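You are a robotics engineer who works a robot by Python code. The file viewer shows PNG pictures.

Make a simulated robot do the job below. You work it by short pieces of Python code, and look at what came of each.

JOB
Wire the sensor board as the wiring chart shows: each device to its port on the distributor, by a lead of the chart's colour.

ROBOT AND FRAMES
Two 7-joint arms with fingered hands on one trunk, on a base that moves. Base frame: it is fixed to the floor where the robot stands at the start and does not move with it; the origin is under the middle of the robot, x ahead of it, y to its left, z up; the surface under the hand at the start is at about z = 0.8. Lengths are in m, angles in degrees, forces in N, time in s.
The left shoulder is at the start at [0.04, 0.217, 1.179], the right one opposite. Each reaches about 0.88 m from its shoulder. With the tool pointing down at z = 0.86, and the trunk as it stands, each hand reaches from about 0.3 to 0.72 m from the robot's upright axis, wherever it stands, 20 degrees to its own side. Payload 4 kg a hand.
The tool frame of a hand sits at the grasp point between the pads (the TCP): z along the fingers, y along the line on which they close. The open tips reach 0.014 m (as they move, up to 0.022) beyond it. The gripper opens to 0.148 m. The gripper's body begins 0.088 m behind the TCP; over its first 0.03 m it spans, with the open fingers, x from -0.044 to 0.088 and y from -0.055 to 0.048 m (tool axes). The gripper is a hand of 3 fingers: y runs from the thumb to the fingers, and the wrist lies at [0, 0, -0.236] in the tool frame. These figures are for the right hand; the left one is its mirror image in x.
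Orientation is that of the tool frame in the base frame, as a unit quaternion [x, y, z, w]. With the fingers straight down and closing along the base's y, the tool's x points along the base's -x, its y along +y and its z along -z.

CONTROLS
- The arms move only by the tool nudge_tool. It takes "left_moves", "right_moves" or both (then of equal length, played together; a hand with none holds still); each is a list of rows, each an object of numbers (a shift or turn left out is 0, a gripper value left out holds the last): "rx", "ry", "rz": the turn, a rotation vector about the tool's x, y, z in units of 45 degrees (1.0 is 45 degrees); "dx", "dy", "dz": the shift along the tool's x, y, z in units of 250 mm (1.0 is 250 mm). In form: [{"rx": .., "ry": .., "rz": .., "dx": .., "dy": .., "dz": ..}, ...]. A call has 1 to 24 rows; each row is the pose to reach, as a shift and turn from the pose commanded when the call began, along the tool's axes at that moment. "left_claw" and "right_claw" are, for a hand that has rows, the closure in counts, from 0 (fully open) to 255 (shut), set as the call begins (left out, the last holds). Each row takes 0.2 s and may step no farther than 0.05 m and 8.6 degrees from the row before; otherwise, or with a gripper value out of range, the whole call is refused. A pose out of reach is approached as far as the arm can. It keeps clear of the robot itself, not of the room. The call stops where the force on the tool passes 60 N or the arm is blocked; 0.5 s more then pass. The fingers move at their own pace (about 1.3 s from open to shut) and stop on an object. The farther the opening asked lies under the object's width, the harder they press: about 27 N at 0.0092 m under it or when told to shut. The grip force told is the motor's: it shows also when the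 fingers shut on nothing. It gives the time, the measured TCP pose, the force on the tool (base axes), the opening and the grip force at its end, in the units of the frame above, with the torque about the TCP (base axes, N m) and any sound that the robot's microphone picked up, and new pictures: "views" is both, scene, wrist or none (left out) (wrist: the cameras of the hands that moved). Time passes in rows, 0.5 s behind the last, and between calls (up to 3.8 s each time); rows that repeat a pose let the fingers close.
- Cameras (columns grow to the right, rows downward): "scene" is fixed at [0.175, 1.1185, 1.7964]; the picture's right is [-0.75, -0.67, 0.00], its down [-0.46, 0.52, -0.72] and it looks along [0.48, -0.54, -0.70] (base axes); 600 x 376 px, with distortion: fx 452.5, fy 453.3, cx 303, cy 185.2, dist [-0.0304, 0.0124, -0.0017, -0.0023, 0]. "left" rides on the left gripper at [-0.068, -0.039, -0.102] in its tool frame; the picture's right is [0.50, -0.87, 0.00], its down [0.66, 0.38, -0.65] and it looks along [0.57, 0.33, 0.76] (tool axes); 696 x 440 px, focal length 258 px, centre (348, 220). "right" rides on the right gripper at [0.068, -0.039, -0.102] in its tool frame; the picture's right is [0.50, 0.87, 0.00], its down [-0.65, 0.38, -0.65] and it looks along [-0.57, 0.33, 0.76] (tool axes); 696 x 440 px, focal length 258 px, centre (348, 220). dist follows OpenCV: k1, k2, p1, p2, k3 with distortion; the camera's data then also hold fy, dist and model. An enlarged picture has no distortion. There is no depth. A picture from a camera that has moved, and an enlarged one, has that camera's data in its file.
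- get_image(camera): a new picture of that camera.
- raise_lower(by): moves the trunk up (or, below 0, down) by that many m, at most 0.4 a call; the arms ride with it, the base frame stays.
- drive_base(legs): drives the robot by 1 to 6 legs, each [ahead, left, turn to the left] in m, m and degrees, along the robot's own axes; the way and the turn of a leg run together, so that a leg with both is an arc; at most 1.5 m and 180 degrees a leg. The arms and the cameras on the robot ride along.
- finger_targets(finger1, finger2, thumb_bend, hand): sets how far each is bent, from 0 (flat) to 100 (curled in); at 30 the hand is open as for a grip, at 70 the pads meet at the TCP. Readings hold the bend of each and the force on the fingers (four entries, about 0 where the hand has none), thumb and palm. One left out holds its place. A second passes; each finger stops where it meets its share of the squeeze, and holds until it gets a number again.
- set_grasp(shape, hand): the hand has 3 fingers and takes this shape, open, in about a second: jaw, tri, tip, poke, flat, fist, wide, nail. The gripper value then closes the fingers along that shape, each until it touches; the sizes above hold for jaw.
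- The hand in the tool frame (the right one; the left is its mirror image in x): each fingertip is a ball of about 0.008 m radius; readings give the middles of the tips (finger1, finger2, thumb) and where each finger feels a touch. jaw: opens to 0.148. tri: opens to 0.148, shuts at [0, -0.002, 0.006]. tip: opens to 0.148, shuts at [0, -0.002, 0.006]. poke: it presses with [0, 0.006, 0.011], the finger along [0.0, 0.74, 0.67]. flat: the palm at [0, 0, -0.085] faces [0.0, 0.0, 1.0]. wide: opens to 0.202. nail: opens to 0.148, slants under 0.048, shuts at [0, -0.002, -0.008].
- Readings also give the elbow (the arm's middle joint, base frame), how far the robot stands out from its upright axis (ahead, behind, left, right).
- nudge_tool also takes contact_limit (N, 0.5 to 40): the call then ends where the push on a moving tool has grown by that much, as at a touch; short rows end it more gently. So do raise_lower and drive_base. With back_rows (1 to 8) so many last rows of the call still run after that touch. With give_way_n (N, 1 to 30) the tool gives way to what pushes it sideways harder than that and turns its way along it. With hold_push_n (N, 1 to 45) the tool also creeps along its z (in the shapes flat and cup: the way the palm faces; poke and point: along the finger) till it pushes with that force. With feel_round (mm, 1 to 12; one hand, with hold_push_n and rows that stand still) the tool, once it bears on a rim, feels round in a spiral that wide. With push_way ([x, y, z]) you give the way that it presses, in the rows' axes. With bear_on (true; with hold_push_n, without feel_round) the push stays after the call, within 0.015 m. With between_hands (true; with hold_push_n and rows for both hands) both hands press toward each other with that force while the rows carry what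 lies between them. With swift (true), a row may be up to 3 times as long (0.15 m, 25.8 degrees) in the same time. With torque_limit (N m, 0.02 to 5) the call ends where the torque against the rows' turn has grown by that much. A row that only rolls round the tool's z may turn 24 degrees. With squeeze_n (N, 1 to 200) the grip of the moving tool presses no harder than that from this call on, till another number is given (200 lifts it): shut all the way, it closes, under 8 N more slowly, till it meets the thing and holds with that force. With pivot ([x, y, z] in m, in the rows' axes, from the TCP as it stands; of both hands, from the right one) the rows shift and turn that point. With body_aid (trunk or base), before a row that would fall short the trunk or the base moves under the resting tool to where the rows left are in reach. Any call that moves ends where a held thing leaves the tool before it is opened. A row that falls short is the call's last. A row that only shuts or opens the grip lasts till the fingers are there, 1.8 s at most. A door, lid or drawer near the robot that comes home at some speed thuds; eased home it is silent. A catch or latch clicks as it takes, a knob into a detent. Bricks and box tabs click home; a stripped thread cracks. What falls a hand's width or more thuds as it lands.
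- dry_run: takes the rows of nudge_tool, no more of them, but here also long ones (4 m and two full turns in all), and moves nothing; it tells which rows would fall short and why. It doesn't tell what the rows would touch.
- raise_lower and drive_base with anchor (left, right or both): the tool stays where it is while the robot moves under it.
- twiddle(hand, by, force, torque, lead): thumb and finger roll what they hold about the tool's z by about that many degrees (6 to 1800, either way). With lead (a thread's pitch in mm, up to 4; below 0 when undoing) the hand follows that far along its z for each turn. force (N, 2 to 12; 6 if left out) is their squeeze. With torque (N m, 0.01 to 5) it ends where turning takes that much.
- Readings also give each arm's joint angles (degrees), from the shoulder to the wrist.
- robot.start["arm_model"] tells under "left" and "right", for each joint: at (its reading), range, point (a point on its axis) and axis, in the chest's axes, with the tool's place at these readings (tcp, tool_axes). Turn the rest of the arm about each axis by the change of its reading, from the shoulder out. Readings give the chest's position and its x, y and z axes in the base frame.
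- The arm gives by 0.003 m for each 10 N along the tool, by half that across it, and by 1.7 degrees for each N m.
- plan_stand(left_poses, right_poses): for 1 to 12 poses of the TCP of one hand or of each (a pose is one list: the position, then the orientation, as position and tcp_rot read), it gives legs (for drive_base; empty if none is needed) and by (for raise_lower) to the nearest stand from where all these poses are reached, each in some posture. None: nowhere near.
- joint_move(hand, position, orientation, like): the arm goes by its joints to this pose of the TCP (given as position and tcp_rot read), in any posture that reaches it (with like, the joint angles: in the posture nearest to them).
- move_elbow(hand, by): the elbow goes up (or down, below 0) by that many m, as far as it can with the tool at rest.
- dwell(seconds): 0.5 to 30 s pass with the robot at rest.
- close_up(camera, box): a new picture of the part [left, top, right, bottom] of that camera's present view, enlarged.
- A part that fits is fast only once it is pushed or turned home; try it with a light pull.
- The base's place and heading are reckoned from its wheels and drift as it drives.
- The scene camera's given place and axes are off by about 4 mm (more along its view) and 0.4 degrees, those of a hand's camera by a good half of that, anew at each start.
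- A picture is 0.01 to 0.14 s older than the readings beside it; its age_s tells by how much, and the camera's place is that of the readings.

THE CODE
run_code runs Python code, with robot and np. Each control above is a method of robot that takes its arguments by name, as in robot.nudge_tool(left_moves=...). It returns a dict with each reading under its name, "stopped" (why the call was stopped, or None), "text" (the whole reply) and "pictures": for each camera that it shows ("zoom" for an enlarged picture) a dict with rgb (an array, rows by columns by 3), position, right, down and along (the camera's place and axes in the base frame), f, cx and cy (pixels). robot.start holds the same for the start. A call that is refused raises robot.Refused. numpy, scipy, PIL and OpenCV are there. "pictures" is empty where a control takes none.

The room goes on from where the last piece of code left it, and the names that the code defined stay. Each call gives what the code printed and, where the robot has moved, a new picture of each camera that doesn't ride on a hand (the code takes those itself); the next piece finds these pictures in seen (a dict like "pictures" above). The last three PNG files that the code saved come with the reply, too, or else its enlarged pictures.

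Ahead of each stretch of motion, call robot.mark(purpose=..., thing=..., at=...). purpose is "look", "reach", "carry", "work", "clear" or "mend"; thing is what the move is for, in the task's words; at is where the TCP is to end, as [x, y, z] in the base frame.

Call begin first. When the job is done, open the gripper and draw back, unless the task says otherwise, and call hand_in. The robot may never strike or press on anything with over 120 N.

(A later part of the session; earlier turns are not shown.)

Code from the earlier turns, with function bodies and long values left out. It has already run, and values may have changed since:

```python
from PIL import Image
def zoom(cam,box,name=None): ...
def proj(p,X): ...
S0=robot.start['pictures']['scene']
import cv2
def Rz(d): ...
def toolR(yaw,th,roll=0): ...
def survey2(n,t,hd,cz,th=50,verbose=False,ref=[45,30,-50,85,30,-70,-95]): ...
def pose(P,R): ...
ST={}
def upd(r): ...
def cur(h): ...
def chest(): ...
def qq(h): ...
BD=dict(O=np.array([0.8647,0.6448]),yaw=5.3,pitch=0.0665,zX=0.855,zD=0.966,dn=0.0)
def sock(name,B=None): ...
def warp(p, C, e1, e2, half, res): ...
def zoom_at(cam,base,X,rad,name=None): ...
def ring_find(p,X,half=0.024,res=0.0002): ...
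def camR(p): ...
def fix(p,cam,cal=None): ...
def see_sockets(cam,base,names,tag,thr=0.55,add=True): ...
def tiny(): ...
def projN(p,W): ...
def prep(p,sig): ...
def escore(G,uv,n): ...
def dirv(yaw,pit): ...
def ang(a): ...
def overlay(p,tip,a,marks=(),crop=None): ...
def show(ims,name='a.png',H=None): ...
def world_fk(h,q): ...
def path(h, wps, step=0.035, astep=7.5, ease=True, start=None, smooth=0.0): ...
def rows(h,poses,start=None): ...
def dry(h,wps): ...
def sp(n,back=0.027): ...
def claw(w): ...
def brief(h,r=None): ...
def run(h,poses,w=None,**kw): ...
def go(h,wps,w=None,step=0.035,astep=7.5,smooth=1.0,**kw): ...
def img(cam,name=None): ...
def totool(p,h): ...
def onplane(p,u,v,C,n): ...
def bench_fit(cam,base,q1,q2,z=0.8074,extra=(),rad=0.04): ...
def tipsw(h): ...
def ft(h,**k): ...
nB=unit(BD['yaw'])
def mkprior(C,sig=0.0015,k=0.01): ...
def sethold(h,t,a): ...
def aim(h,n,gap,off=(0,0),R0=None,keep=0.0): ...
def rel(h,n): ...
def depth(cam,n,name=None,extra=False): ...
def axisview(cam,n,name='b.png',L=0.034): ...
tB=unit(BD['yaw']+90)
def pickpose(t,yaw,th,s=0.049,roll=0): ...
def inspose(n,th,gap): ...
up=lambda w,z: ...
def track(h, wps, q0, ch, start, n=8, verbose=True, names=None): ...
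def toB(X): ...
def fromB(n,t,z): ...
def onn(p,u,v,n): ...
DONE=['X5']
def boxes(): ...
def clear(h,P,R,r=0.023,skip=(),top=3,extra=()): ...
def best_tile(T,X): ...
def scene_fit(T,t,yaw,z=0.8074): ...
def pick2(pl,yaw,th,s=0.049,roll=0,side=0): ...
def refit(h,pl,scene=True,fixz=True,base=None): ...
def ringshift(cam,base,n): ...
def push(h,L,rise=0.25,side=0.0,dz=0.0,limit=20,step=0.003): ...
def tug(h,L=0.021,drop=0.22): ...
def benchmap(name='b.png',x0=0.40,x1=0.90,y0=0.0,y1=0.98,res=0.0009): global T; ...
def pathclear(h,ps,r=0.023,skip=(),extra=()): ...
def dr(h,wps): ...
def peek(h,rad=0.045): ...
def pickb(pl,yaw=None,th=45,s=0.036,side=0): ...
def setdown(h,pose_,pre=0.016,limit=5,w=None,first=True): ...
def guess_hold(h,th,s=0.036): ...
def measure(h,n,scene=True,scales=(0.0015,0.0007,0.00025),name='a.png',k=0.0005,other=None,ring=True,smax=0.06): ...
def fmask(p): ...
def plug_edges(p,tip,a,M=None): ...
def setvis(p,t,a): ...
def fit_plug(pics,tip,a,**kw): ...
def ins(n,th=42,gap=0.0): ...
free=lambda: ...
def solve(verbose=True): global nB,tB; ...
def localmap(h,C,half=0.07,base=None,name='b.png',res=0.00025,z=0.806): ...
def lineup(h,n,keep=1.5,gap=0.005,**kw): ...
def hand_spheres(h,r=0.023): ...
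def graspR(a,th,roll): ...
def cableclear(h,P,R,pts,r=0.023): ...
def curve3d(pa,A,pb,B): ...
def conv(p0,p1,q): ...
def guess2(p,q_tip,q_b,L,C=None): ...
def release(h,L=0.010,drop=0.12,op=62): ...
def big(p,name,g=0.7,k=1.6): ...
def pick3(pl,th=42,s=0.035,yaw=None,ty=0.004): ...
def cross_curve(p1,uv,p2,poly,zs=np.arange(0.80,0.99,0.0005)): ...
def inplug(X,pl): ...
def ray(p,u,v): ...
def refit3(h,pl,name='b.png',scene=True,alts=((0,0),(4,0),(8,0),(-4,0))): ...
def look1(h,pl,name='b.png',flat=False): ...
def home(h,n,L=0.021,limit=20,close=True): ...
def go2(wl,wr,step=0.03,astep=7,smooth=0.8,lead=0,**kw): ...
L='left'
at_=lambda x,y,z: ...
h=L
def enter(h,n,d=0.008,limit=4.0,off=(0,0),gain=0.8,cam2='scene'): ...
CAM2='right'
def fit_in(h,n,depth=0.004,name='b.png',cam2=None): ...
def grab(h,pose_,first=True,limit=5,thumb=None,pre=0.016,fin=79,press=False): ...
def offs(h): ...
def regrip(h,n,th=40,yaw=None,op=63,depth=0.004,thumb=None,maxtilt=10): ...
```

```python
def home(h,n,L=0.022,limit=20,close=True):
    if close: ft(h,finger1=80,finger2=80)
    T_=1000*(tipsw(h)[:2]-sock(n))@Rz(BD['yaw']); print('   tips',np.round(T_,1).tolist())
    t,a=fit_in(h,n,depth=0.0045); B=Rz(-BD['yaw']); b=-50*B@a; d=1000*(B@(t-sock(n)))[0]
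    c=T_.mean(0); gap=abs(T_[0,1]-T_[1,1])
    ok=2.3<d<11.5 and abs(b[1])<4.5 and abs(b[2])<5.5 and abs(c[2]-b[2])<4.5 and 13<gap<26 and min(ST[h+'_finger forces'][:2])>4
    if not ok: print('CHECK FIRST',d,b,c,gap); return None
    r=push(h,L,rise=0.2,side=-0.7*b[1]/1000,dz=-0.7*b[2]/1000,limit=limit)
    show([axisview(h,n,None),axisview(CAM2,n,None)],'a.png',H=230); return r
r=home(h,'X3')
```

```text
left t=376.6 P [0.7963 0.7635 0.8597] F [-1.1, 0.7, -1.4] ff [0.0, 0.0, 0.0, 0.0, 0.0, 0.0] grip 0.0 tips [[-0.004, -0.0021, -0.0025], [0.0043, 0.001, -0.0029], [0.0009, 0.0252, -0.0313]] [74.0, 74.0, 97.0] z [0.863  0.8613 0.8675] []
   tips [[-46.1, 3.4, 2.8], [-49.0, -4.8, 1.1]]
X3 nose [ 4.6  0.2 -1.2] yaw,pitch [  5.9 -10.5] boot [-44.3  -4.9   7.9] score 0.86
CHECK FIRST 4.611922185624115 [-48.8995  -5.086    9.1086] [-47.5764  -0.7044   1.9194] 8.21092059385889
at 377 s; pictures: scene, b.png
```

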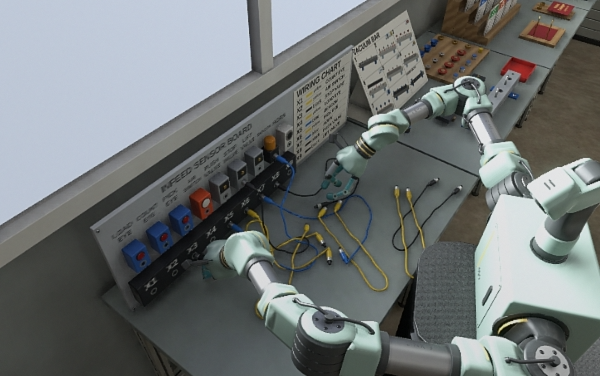

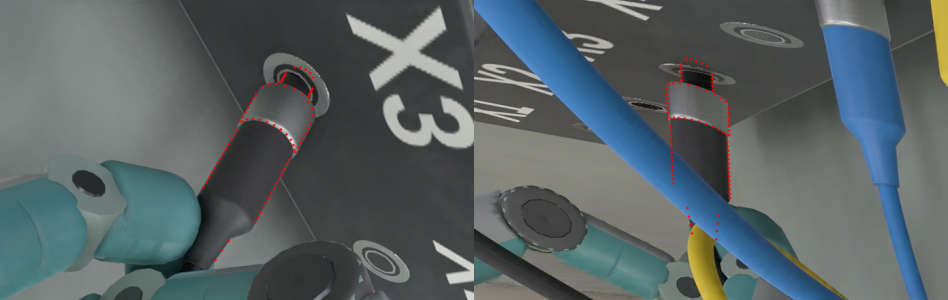

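```python
def centre(h,n,below=0.0032,back=0.0472):
    t,a=fit_in(h,n,depth=0.0045); B=Rz(-BD['yaw']); d=(B@(t-sock(n)))[0]; b=B@(t-0.05*a-sock(n))
    c=((tipsw(h)[:2]-sock(n))@Rz(BD['yaw'])).mean(0)
    e=np.array([(np.clip(d,0.003,0.0055)-0.0555)-c[0],b[1]-c[1],b[2]-below-c[2]]); print('   tips mid',np.round(c*1000,1),'wanted shift',np.round(e*1000,1))
    return e,d,np.degrees(np.arccos(a@nB))
robot.mark(purpose='mend',thing='pinch on the boot of the black plug in port X3',at=cur(h)[0].tolist())
ft(h,finger1=63,finger2=63)
e,d,tilt=centre(h,'X3')
if d>0.002 and tilt<12 and np.linalg.norm(e)<0.008:
    P,Rm=cur(h); run(h,[(P+Rz(BD['yaw'])@e,Rm)]); e,d,tilt=centre(h,'X3')
```

```text
left t=378.1 P [0.7965 0.763  0.8602] F [-0.3, -0.1, 0.3] ff [0.1, 0.0, 0.1, 0.0, 0.0, 0.0] grip 0.1 tips [[-0.0181, 0.011, 0.0063], [0.0182, 0.0103, 0.0065], [0.0001, 0.0248, -0.0297]] [63.0, 63.0, 96.0] z [0.8483 0.8486 0.867 ] []
X3 nose [ 4.2  0.1 -0.9] yaw,pitch [10.2  2. ] boot [-45.   -8.8  -2.6] score 0.98
   tips mid [-50.2  -1.  -11.8] wanted shift [-1.2 -7.8  5.9]
at 378 s; pictures: scene, b.png
```

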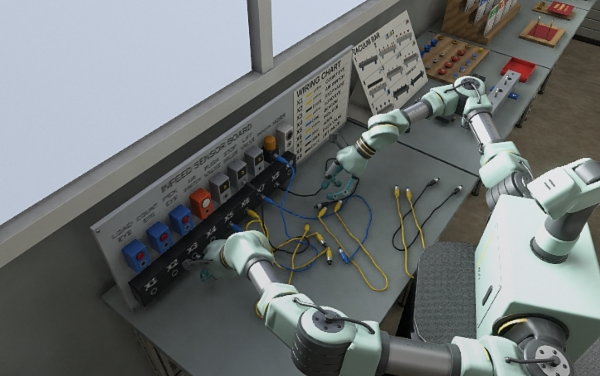

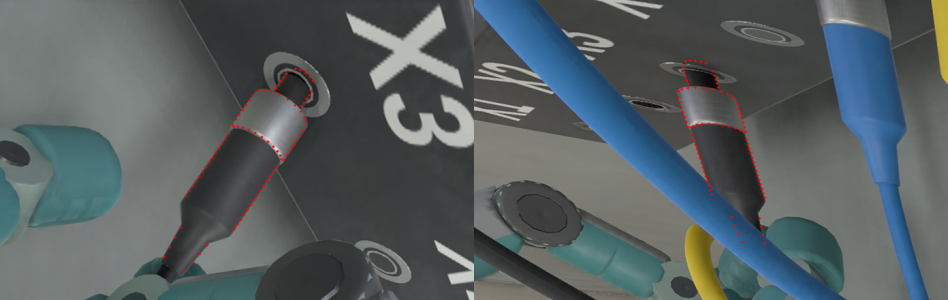

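```python
P,Rm=cur(h); run(h,[(P+Rz(BD['yaw'])@np.array([-0.0005,-0.005,0.003]),Rm)]); e,d,tilt=centre(h,'X3')
img(h,'a.png')
```

```text
left t=378.9 stop: None P [0.796  0.7579 0.8628] yaw/pit 3.0 -5.1 F [0.2, 0.8, -0.1] w 0.0261 grip 0.0 ff [0.0, 0.1, 0.0, 0.0, 0.0, 0.0] q [101, 13, -112, 67, -110, 49, 26] el [0.3762, 0.825, 1.1035]
   ! left joints allow a turn about the tool's z of: [200.0, -180.0]
X3 nose [ 4.1 -0.4 -1. ] yaw,pitch [10.1  2. ] boot [-45.1  -9.1  -2.7] score 1.00
   tips mid [-51.1  -6.1  -9.1] wanted shift [-0.3 -3.   3.2]
at 379 s; pictures: scene, b.png, a.png
```

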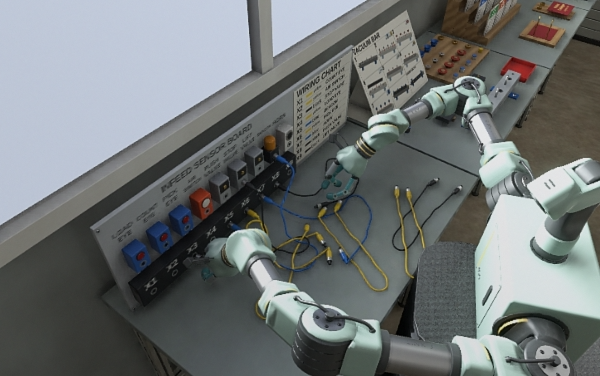

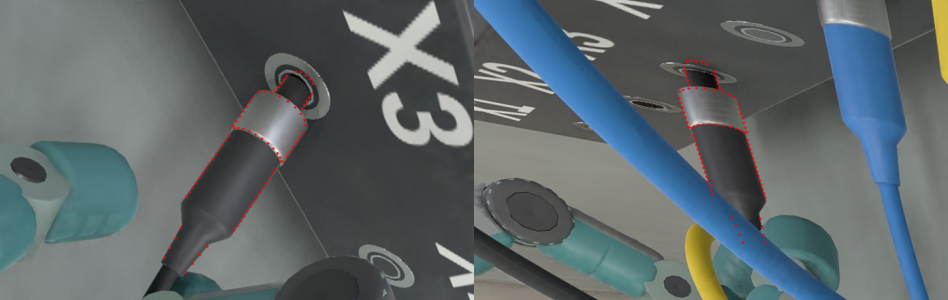

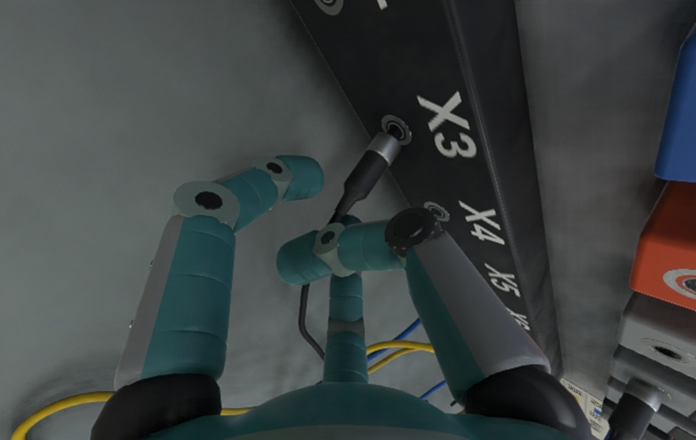

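```python
P,Rm=cur(h); run(h,[(P+Rz(BD['yaw'])@np.array([0,-0.002,0.0032]),Rm)])
ft(h,finger1=78,finger2=78)
print(np.round(1000*(tipsw(h)[:2]-sock('X3'))@Rz(BD['yaw']),1)); t,a=fit_in(h,'X3')
```

```text
left t=379.7 stop: None P [0.797  0.7566 0.8654] yaw/pit 3.0 -5.0 F [-0.9, -0.1, 0.0] w 0.0259 grip 0.0 ff [0.1, 0.0, 0.1, 0.1, 0.1, 0.1] q [101, 13, -112, 67, -110, 49, 26] el [0.3769, 0.8264, 1.1049]
   ! left joints allow a turn about the tool's z of: [200.0, -180.0]
left t=381.0 P [0.7956 0.7558 0.8649] F [-2.5, 1.3, 0.2] ff [11.7, 9.5, 0.0, 0.1, 0.0, 0.0] grip 10.1 tips [[-0.0096, 0.0016, 0.0012], [0.0078, 0.0008, 0.0011], [0.0004, 0.0248, -0.0309]] [71.0, 72.0, 97.0] z [0.863  0.8635 0.8728] ['left_touch: [[-0.006, -0.0006, 0.0051], [0.0029, 0.0014, 0.0011], -]']
[[-47.8   1.4   2.8]
 [-47.8 -16.    3.3]]
X3 nose [ 4.2 -0.3 -1.1] yaw,pitch [ 8.1 -4.1] boot [-45.2  -7.3   2.5] score 0.88
at 381 s; pictures: scene, b.png
```

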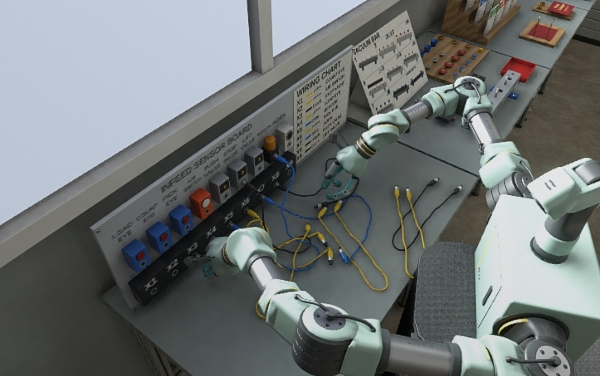

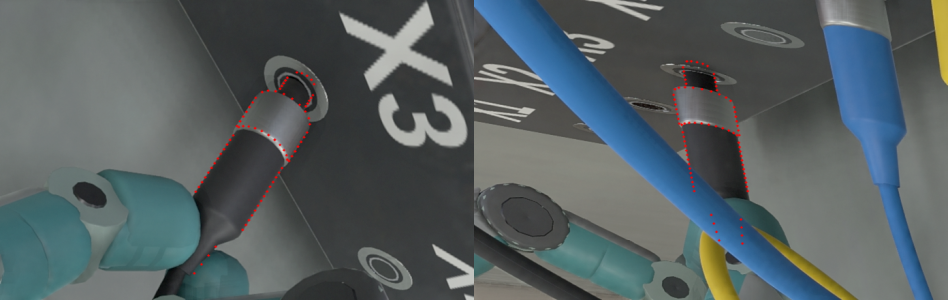

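```python
def push2(h,n,b,L=0.022,rise=0.2,limit=20):
    P,Rm=cur(h); c=-tB*b[1]-np.array([0,0,b[2]]); ps=[]
    if np.linalg.norm(c)>0.004: ps=[(P+c*0.5+nB*0.001,Rm)]
    k=int(np.ceil(L/0.003)); ps+=[(P+c+nB*s+[0,0,rise*s],Rm) for s in np.linspace(0,L,k+1)[1:]]
    r=run(h,ps,contact_limit=limit); print('   F(n,t,z)',np.round(Rz(-BD['yaw'])@np.array(ST[h+'_force']),1),ST[h+'_fingertips'][:2])
    show([axisview(h,n,None),axisview(CAM2,n,None)],'a.png',H=230); return r
robot.mark(purpose='work',thing='push the black plug home in port X3',at=(cur(h)[0]+nB*0.02+tB*0.007).tolist())
b=-0.05*Rz(-BD['yaw'])@a; r=push2(h,'X3',b*[1,0.95,0.8])
```

```text
left t=383.4 stop: None P [0.8106 0.7647 0.8665] yaw/pit 2.9 -5.6 F [-19.8, -1.7, -0.7] w 0.0209 grip 16.6 ff [17.4, 16.1, 0.0, 0.0, 0.0, 0.1] q [99, 10, -110, 58, -104, 50, 17] el [0.3897, 0.8116, 1.0942]
   ! left_touch: [[-0.0029, 0.0075, 0.0032], [0.0041, 0.0059, 0.0022], -]
   ! left joints allow a turn about the tool's z of: [190.0, -160.0]
   ! heard: snap
   F(n,t,z) [-19.9  -0.   -0.7] [[-0.0077, 0.008, 0.0008], [0.0092, 0.0062, 0.0023]]
at 383 s; pictures: scene, a.png
```

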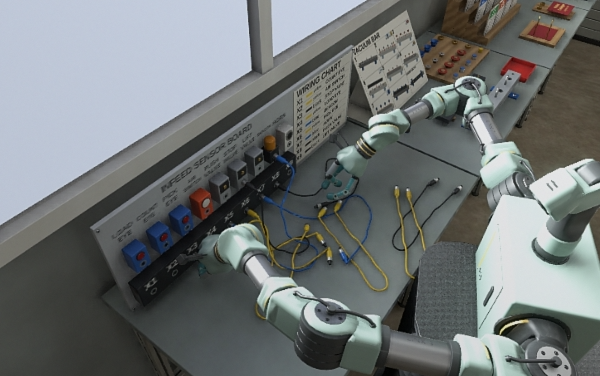

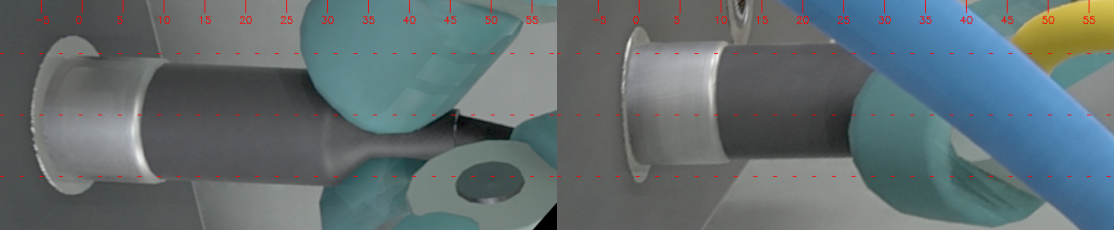

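```python
robot.mark(purpose='clear',thing='black plug seated in port X3',at=(cur(h)[0]-nB*0.03+[0,0,0.03]).tolist())
release(h,L=0.011); DONE.append('X3')
benchmap('b.png',0.40,0.92,0.0,0.80,res=0.0007)
big(zoom_at('scene',fix(S0,'scene'),np.array([0.68,0.52,0.82]),0.11),'a.png',k=1.6)
img('right','c.png')
```

```text
left t=384.4 stop: None P [0.806  0.7629 0.8641] yaw/pit 2.8 -5.1 F [-1.8, 0.9, -0.1] w 0.0233 grip 11.2 ff [11.8, 10.3, 0.0, 0.1, 0.1, 0.0] q [100, 12, -111, 63, -107, 49, 21] el [0.381, 0.8204, 1.0989]
   ! left_touch: [[-0.0045, 0.0018, 0.0025], [0.0033, 0.0014, 0.0008], -]
   ! left joints allow a turn about the tool's z of: [190.0, -180.0]
   F(n,t,z) [-1.7  1.  -0.1]
left t=385.7 P [0.805  0.763  0.8659] F [-0.1, 0.2, 0.0] ff [0.0, 0.0, 0.0, 0.0, 0.1, 0.0] grip 0.1 tips [[-0.0198, 0.0104, 0.0046], [0.0195, 0.0107, 0.0071], [0.0, 0.0249, -0.028]] [62.0, 62.0, 94.0] z [0.8557 0.8536 0.8713] []
at 386 s; pictures: scene, b.png, a.png, c.png
```

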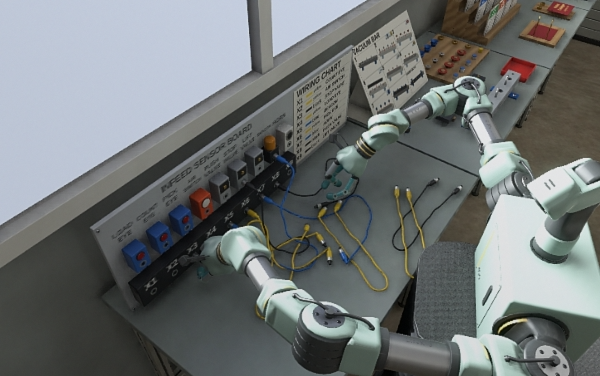

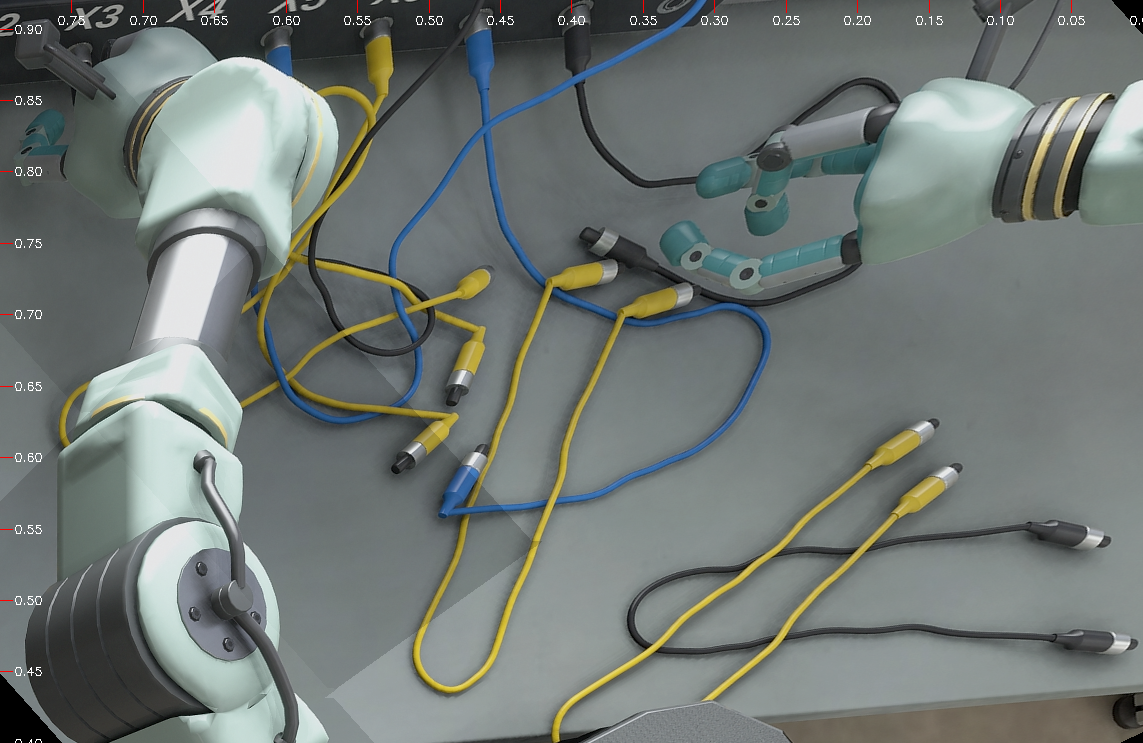

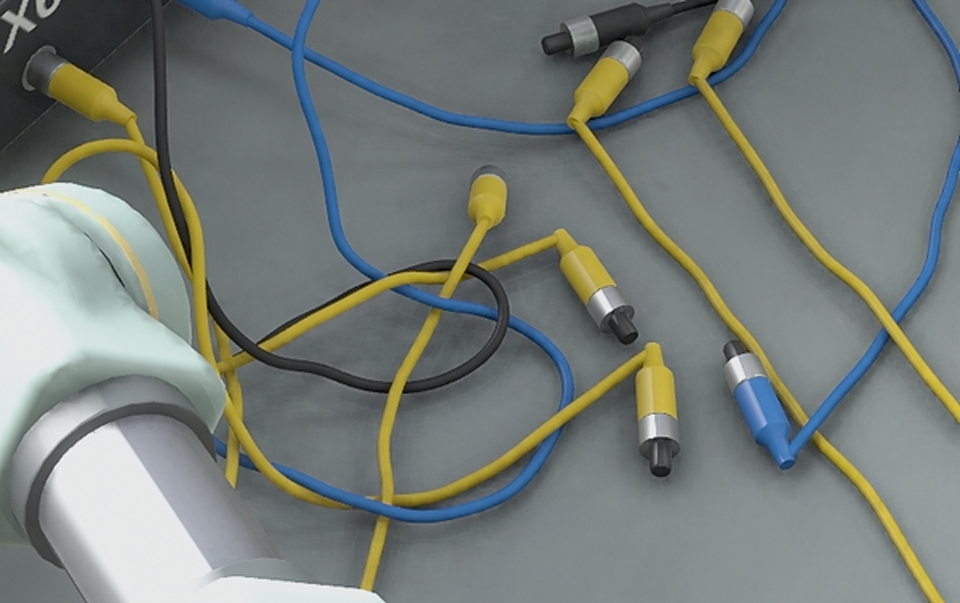

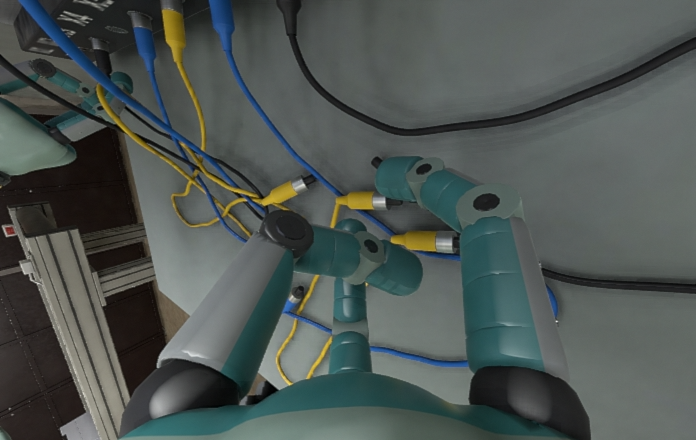

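```python
br=fix(img('right'),'right')
pr_=fix(zoom('right',[80,60,290,250]),'right'); big(pr_,'a.png',k=1.5); print(pr_['rgb'].shape)
bl=fix(img('left','c.png'),'left')
ps_=fix(zoom_at('scene',fix(S0,'scene'),np.array([0.74,0.59,0.86]),0.08),'scene'); big(ps_,'b.png',k=1.5)
```

```text
(440, 696, 3)
at 386 s; pictures: a.png, c.png, b.png
```

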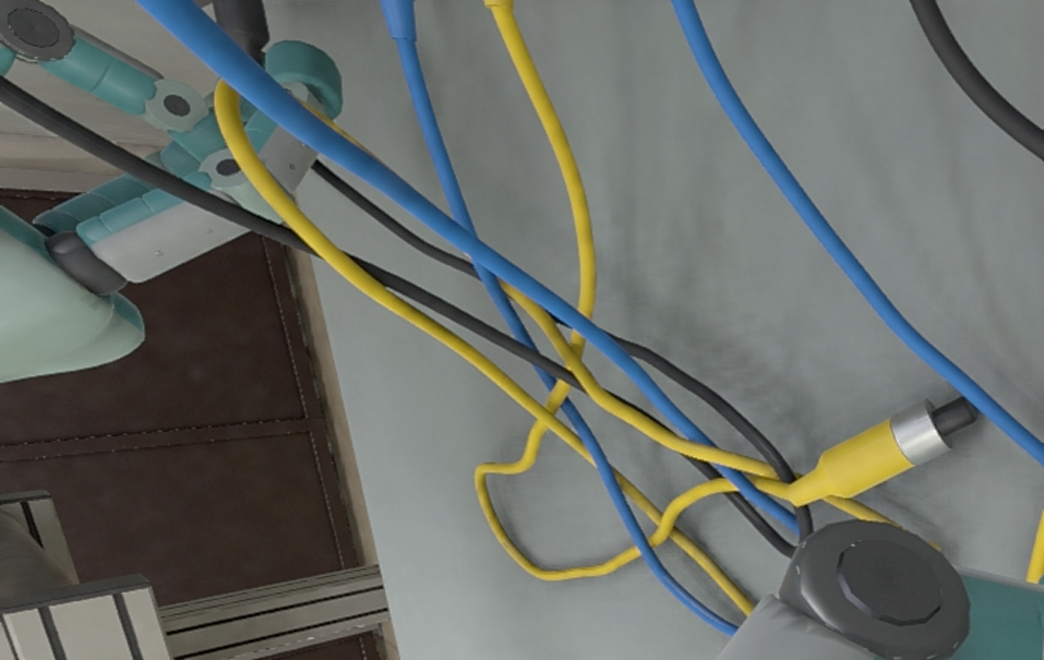

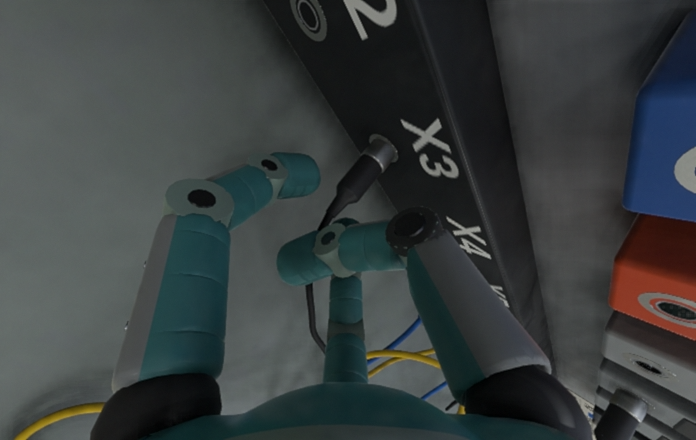

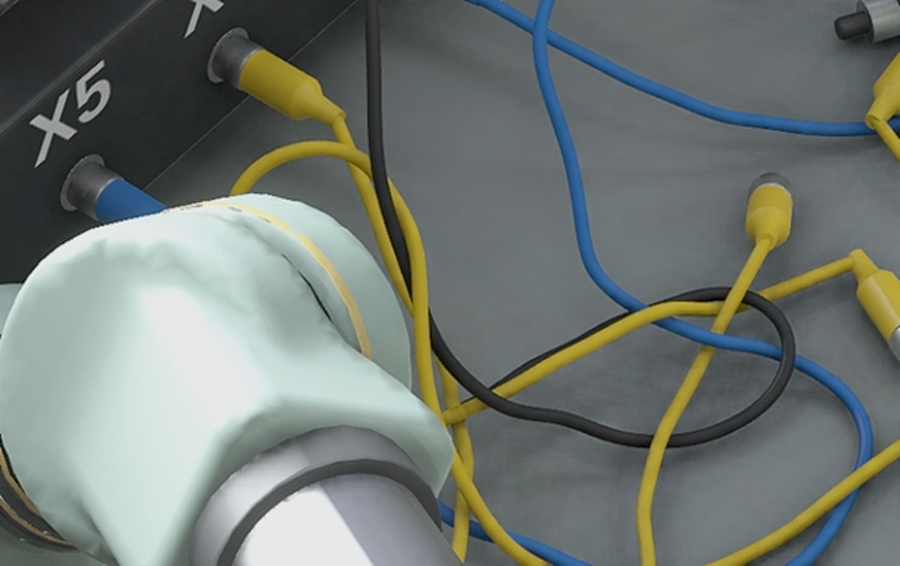

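```python
poly=np.array([(400,300),(330,255),(270,190),(230,130),(222,95),(235,80),(290,95),(330,130),(380,165),(500,280),(560,340)])/1.5
for uv in ((420,250),(400,205),(360,158),(310,148),(270,158),(240,185)):
    out=[]
    for zs in (np.arange(0.83,0.93,0.0005),):
        d,X=cross_curve(ps_,(uv[0]/1.5,uv[1]/1.5),pr_,poly[:6] if uv[0]>330 else poly[4:],zs=zs); print(uv,round(d,1),X)
polyK=np.array([(0,90),(150,170),(300,240),(450,310),(580,385),(700,460)])/1.5
for uv in ((373,20),(375,130),(395,240),(430,325),(490,395)):
    d,X=cross_curve(ps_,(uv[0]/1.5,uv[1]/1.5),pr_,polyK,zs=np.arange(0.80,0.97,0.0005)); print('K',uv,round(d,1),X)
```

```text
(420, 250) 0.5 [0.7436 0.6009 0.8845]
(400, 205) 1.1 [0.7531 0.599  0.8955]
(360, 158) 0.9 [0.7686 0.5992 0.9045]
(310, 148) 0.5 [0.7882 0.6011 0.8955]
(270, 158) 0.3 [0.7894 0.6156 0.9025]
(240, 185) 0.3 [0.7907 0.6267 0.899 ]
K (373, 20) 0.7 [0.7788 0.5812 0.9415]
K (375, 130) 1.5 [0.7647 0.5961 0.917 ]
K (395, 240) 0.7 [0.7489 0.6057 0.889 ]
K (430, 325) 0.5 [0.7344 0.6073 0.8635]
K (490, 395) 0.2 [0.7167 0.6013 0.84  ]
at 386 s; pictures: none, as the robot has not moved
```

```python
h=L; P,Rm=cur(h); Rc=toolR(-52,52); corner=np.array([0.790,0.622,0.901])
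gc=(corner-Rc@np.array([0,0.003,0.002]),Rc); hov=(gc[0]-Rc[:,2]*0.04,Rc)
wps=[(P-nB*0.012+[0,0,0.028],Rm),(np.array([0.772,0.715,0.925]),toolR(-25,46)),hov]
print(clear(h,*gc,top=4),pathclear(h,path(h,wps,0.02,7)))
if dr(h,wps+[gc]):
    robot.mark(purpose='reach',thing='loop of the woven yellow lead',at=gc[0].tolist())
    r=go(h,wps,step=0.02,astep=7,smooth=0.7)
    bl=fix(img(L),L); im=np.clip((np.asarray(bl['rgb'])/255.)**0.7*255,0,255).astype(np.uint8).copy()
    for X in ((0.7686,0.5992,0.9045),(0.7882,0.6011,0.8955),(0.7894,0.6156,0.9025),(0.7907,0.6267,0.899)):
        cv2.drawMarker(im,tuple(int(v) for v in proj(bl,np.array(X))),(255,0,255),cv2.MARKER_CROSS,8,1)
    Image.fromarray(cv2.resize(im,None,fx=1.4,fy=1.4,interpolation=cv2.INTER_CUBIC)).save('a.png')
    big(zoom('right',[60,40,290,250]),'b.png',k=1.2)
```

```text
['cam-dev4 15', 'f10-plugX5 16', 'cam-dev3 27', 'f20-plugX5 36'] [('f10-plugX3', 2), ('f20-plugX3', 6), ('cam-dev3', 33), ('cam-dev4', 36)]
every row is in reach
left t=388.5 stop: None P [0.7714 0.6456 0.9292] yaw/pit -52.3 7.1 F [-1.0, -0.3, 0.1] w 0.0263 grip 0.1 ff [0.1, 0.0, 0.0, 0.0, 0.0, 0.0] q [92, 14, -86, 56, -73, 64, -66] el [0.3776, 0.8343, 1.0572]
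   ! left joints allow a turn about the tool's z of: [100.0, -270.0]
at 389 s; pictures: scene, a.png, b.png
```

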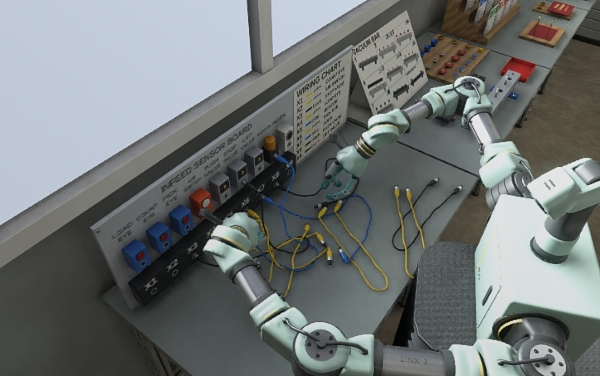

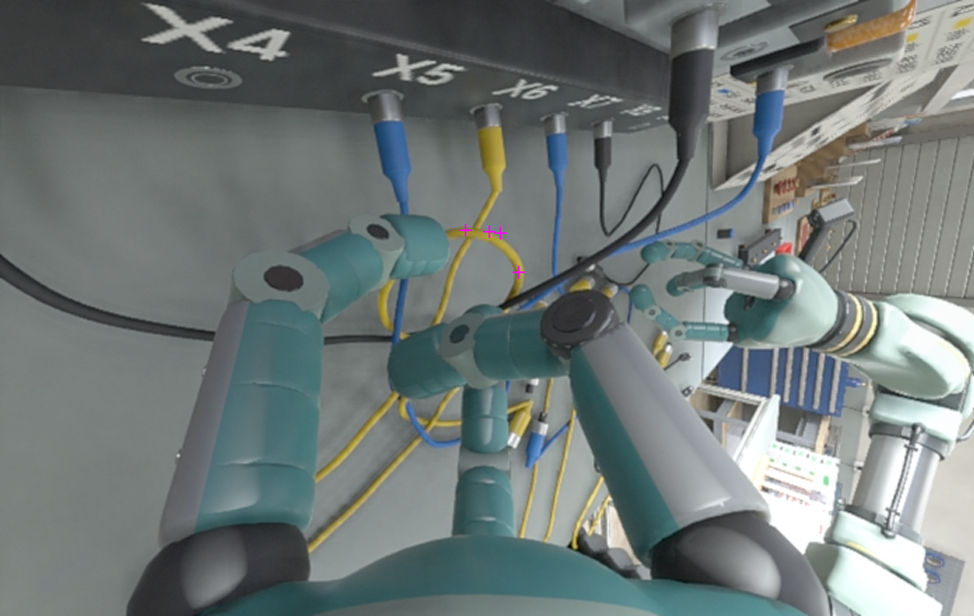

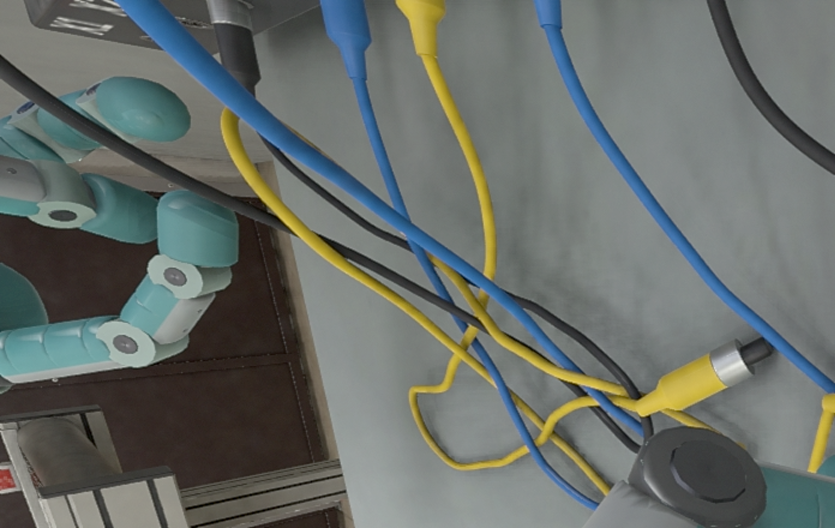

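```python
r=go(h,[gc],step=0.012)
i0=zoom(L,[250,110,450,260])
ft(h,finger1=78,finger2=78)
i1=zoom(L,[250,110,450,260]); i2=zoom('right',[70,60,190,140])
show([np.clip((np.asarray(i['rgb'])/255.)**0.7*255,0,255).astype(np.uint8) for i in (i0,i1,i2)],'a.png',H=290)
```

```text
left t=390.1 stop: None P [0.7916 0.6238 0.9044] yaw/pit -51.6 7.0 F [0.1, 0.5, 0.1] w 0.0262 grip 0.1 ff [0.1, 0.0, 0.0, 0.0, 0.1, 0.0] q [89, 9, -86, 51, -73, 62, -66] el [0.3939, 0.81, 1.0421]
   ! left joints allow a turn about the tool's z of: [100.0, -270.0]
left t=391.5 P [0.7916 0.6235 0.9043] F [0.4, -0.1, -0.2] ff [0.1, 0.1, 0.0, 0.0, 0.0, 0.1] grip 0.1 tips [[-0.0072, 0.0, 0.0], [0.0066, -0.0014, 0.0002], [0.0002, 0.0247, -0.0312]] [72.0, 73.0, 98.0] z [0.9043 0.9053 0.904 ] []
at 392 s; pictures: scene, a.png
```

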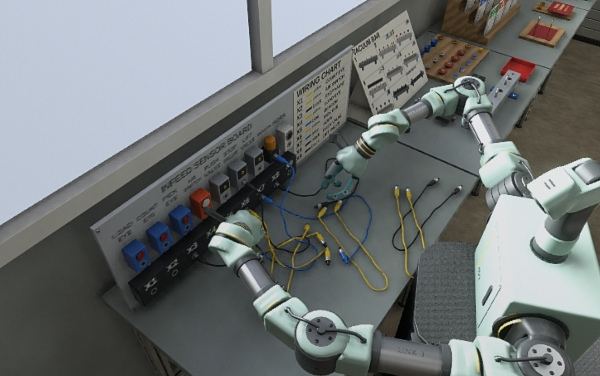

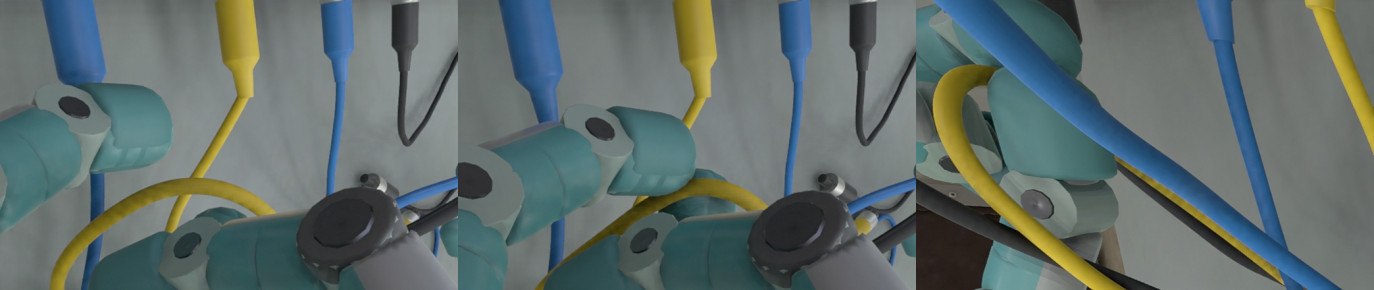

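```python
P,Rm=cur(h); dpull=np.array([-0.50,0.66,0.56]); dpull/=np.linalg.norm(dpull)
print(dr(h,[(P+dpull*0.42,Rm)]))
robot.mark(purpose='work',thing='draw the woven yellow lead out of the tangle',at=(P+dpull*0.40).tolist())
r=go(h,[(P+dpull*0.17,Rm)],step=0.02,contact_limit=4); print(ST['left_fingertips'])
big(zoom_at('scene',fix(S0,'scene'),np.array([0.69,0.58,0.85]),0.15),'a.png',k=1.5); big(zoom('right',[0,40,340,290]),'b.png',k=1.3)
```

```text
every row is in reach
True
left t=399.0 stop: None P [0.706  0.7348 1.0016] yaw/pit -51.6 7.0 F [0.6, -0.7, -0.3] w 0.0256 grip 0.0 ff [0.0, 0.1, 0.1, 0.0, 0.2, 0.0] q [98, 28, -85, 65, -72, 74, -68] el [0.31, 0.8966, 1.0962]
   ! left joints allow a turn about the tool's z of: [100.0, -270.0]
[[-0.0072, 0.0, 0.0], [0.0064, -0.0023, 0.0013], [0.0004, 0.0252, -0.0304]]
at 399 s; pictures: scene, a.png, b.png
```

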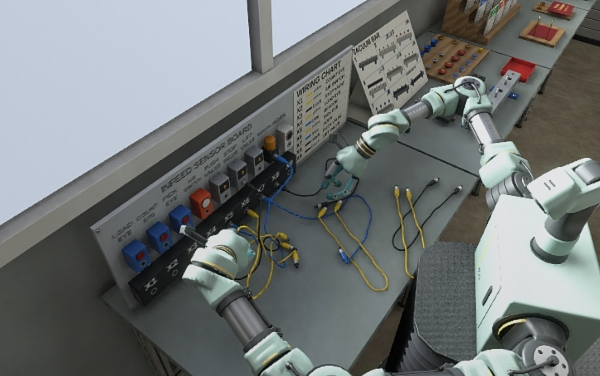

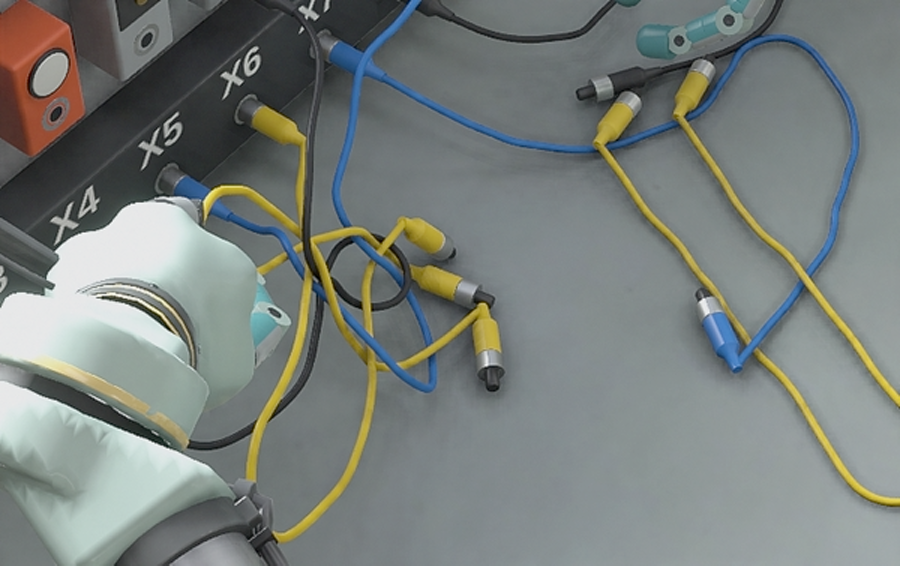

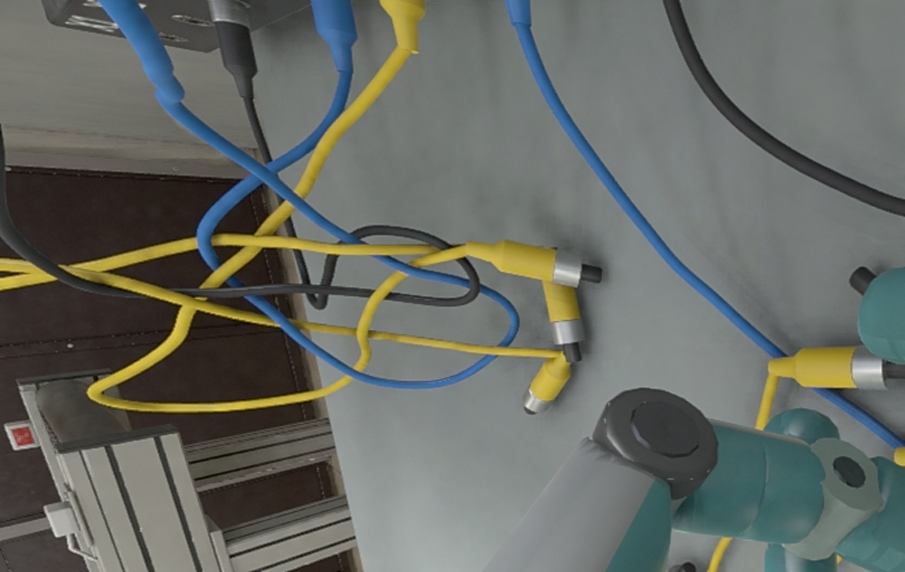

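```python
P,Rm=cur(h)
r=go(h,[(P+dpull*0.12,Rm)],step=0.02,contact_limit=3.5); print(ST['left_fingertips'])
big(zoom_at('scene',fix(S0,'scene'),np.array([0.70,0.63,0.88]),0.14),'a.png',k=1.4); big(zoom('right',[0,20,300,250]),'b.png',k=1.3); img(L,'c.png')
```

```text
left t=404.3 stop: stopped in row 7 (left hand): the force on the tool changed by as much as was asked; the commanded pose now lies on the row's line, as far along as the tool got P [0.653  0.8073 1.0606] yaw/pit -51.8 7.0 F [1.8, -2.1, -1.7] w 0.0251 grip 0.1 ff [0.0, 0.0, 0.0, 0.0, 0.1, 0.0] q [104, 36, -84, 62, -72, 87, -77] el [0.2659, 0.924, 1.1237]
   ! left joints allow a turn about the tool's z of: [90.0, -270.0]
   ! stopped in row 7 (left hand): the force on the tool changed by as much as was asked; the commanded pose now lies on the row's line, as far along as the tool got
[[-0.0065, 0.0003, 0.0008], [0.0064, -0.0023, 0.0013], [0.0003, 0.0248, -0.0289]]
at 406 s; pictures: scene, a.png, b.png, c.png
```

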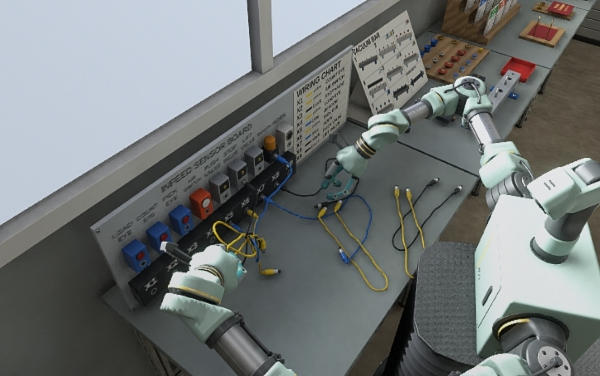

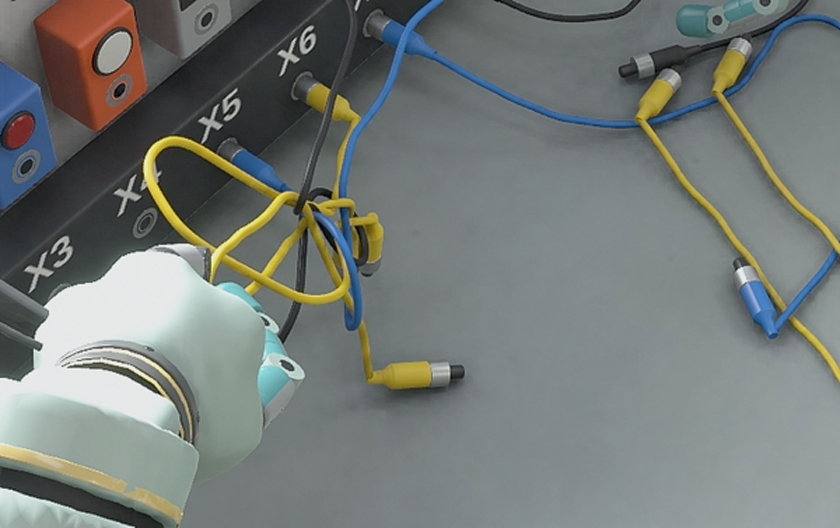

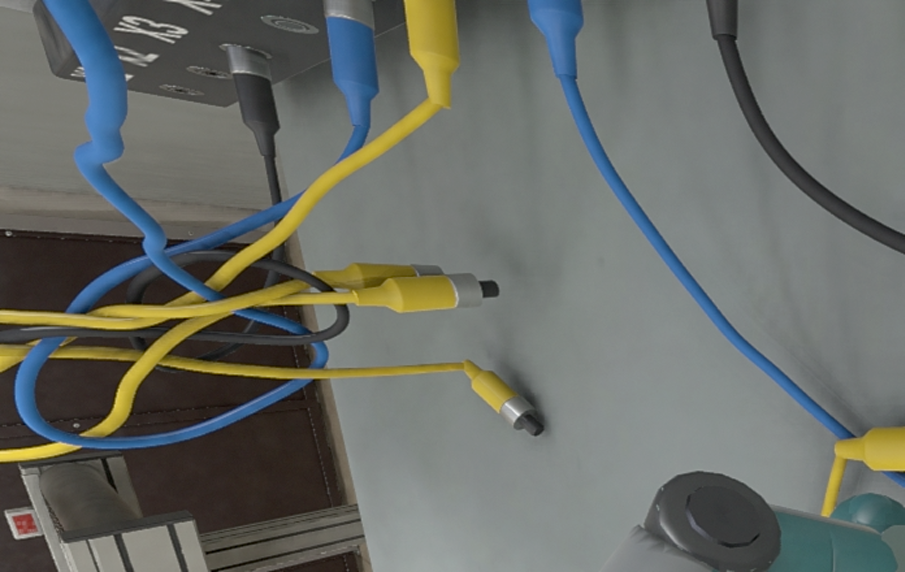

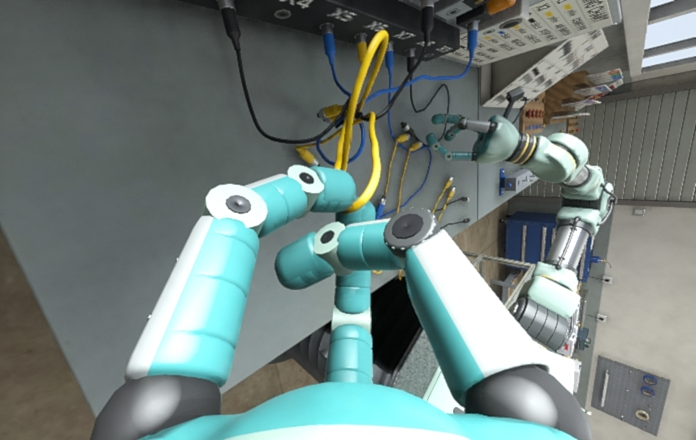

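```python
big(zoom(L,[290,60,430,190]),'a.png',k=1.5,g=1.0)
big(zoom('scene',[205,210,295,285]),'b.png',k=1.7)
big(zoom('right',[0,70,170,230]),'c.png',k=1.5)
```

```text
at 408 s; pictures: a.png, b.png, c.png
```

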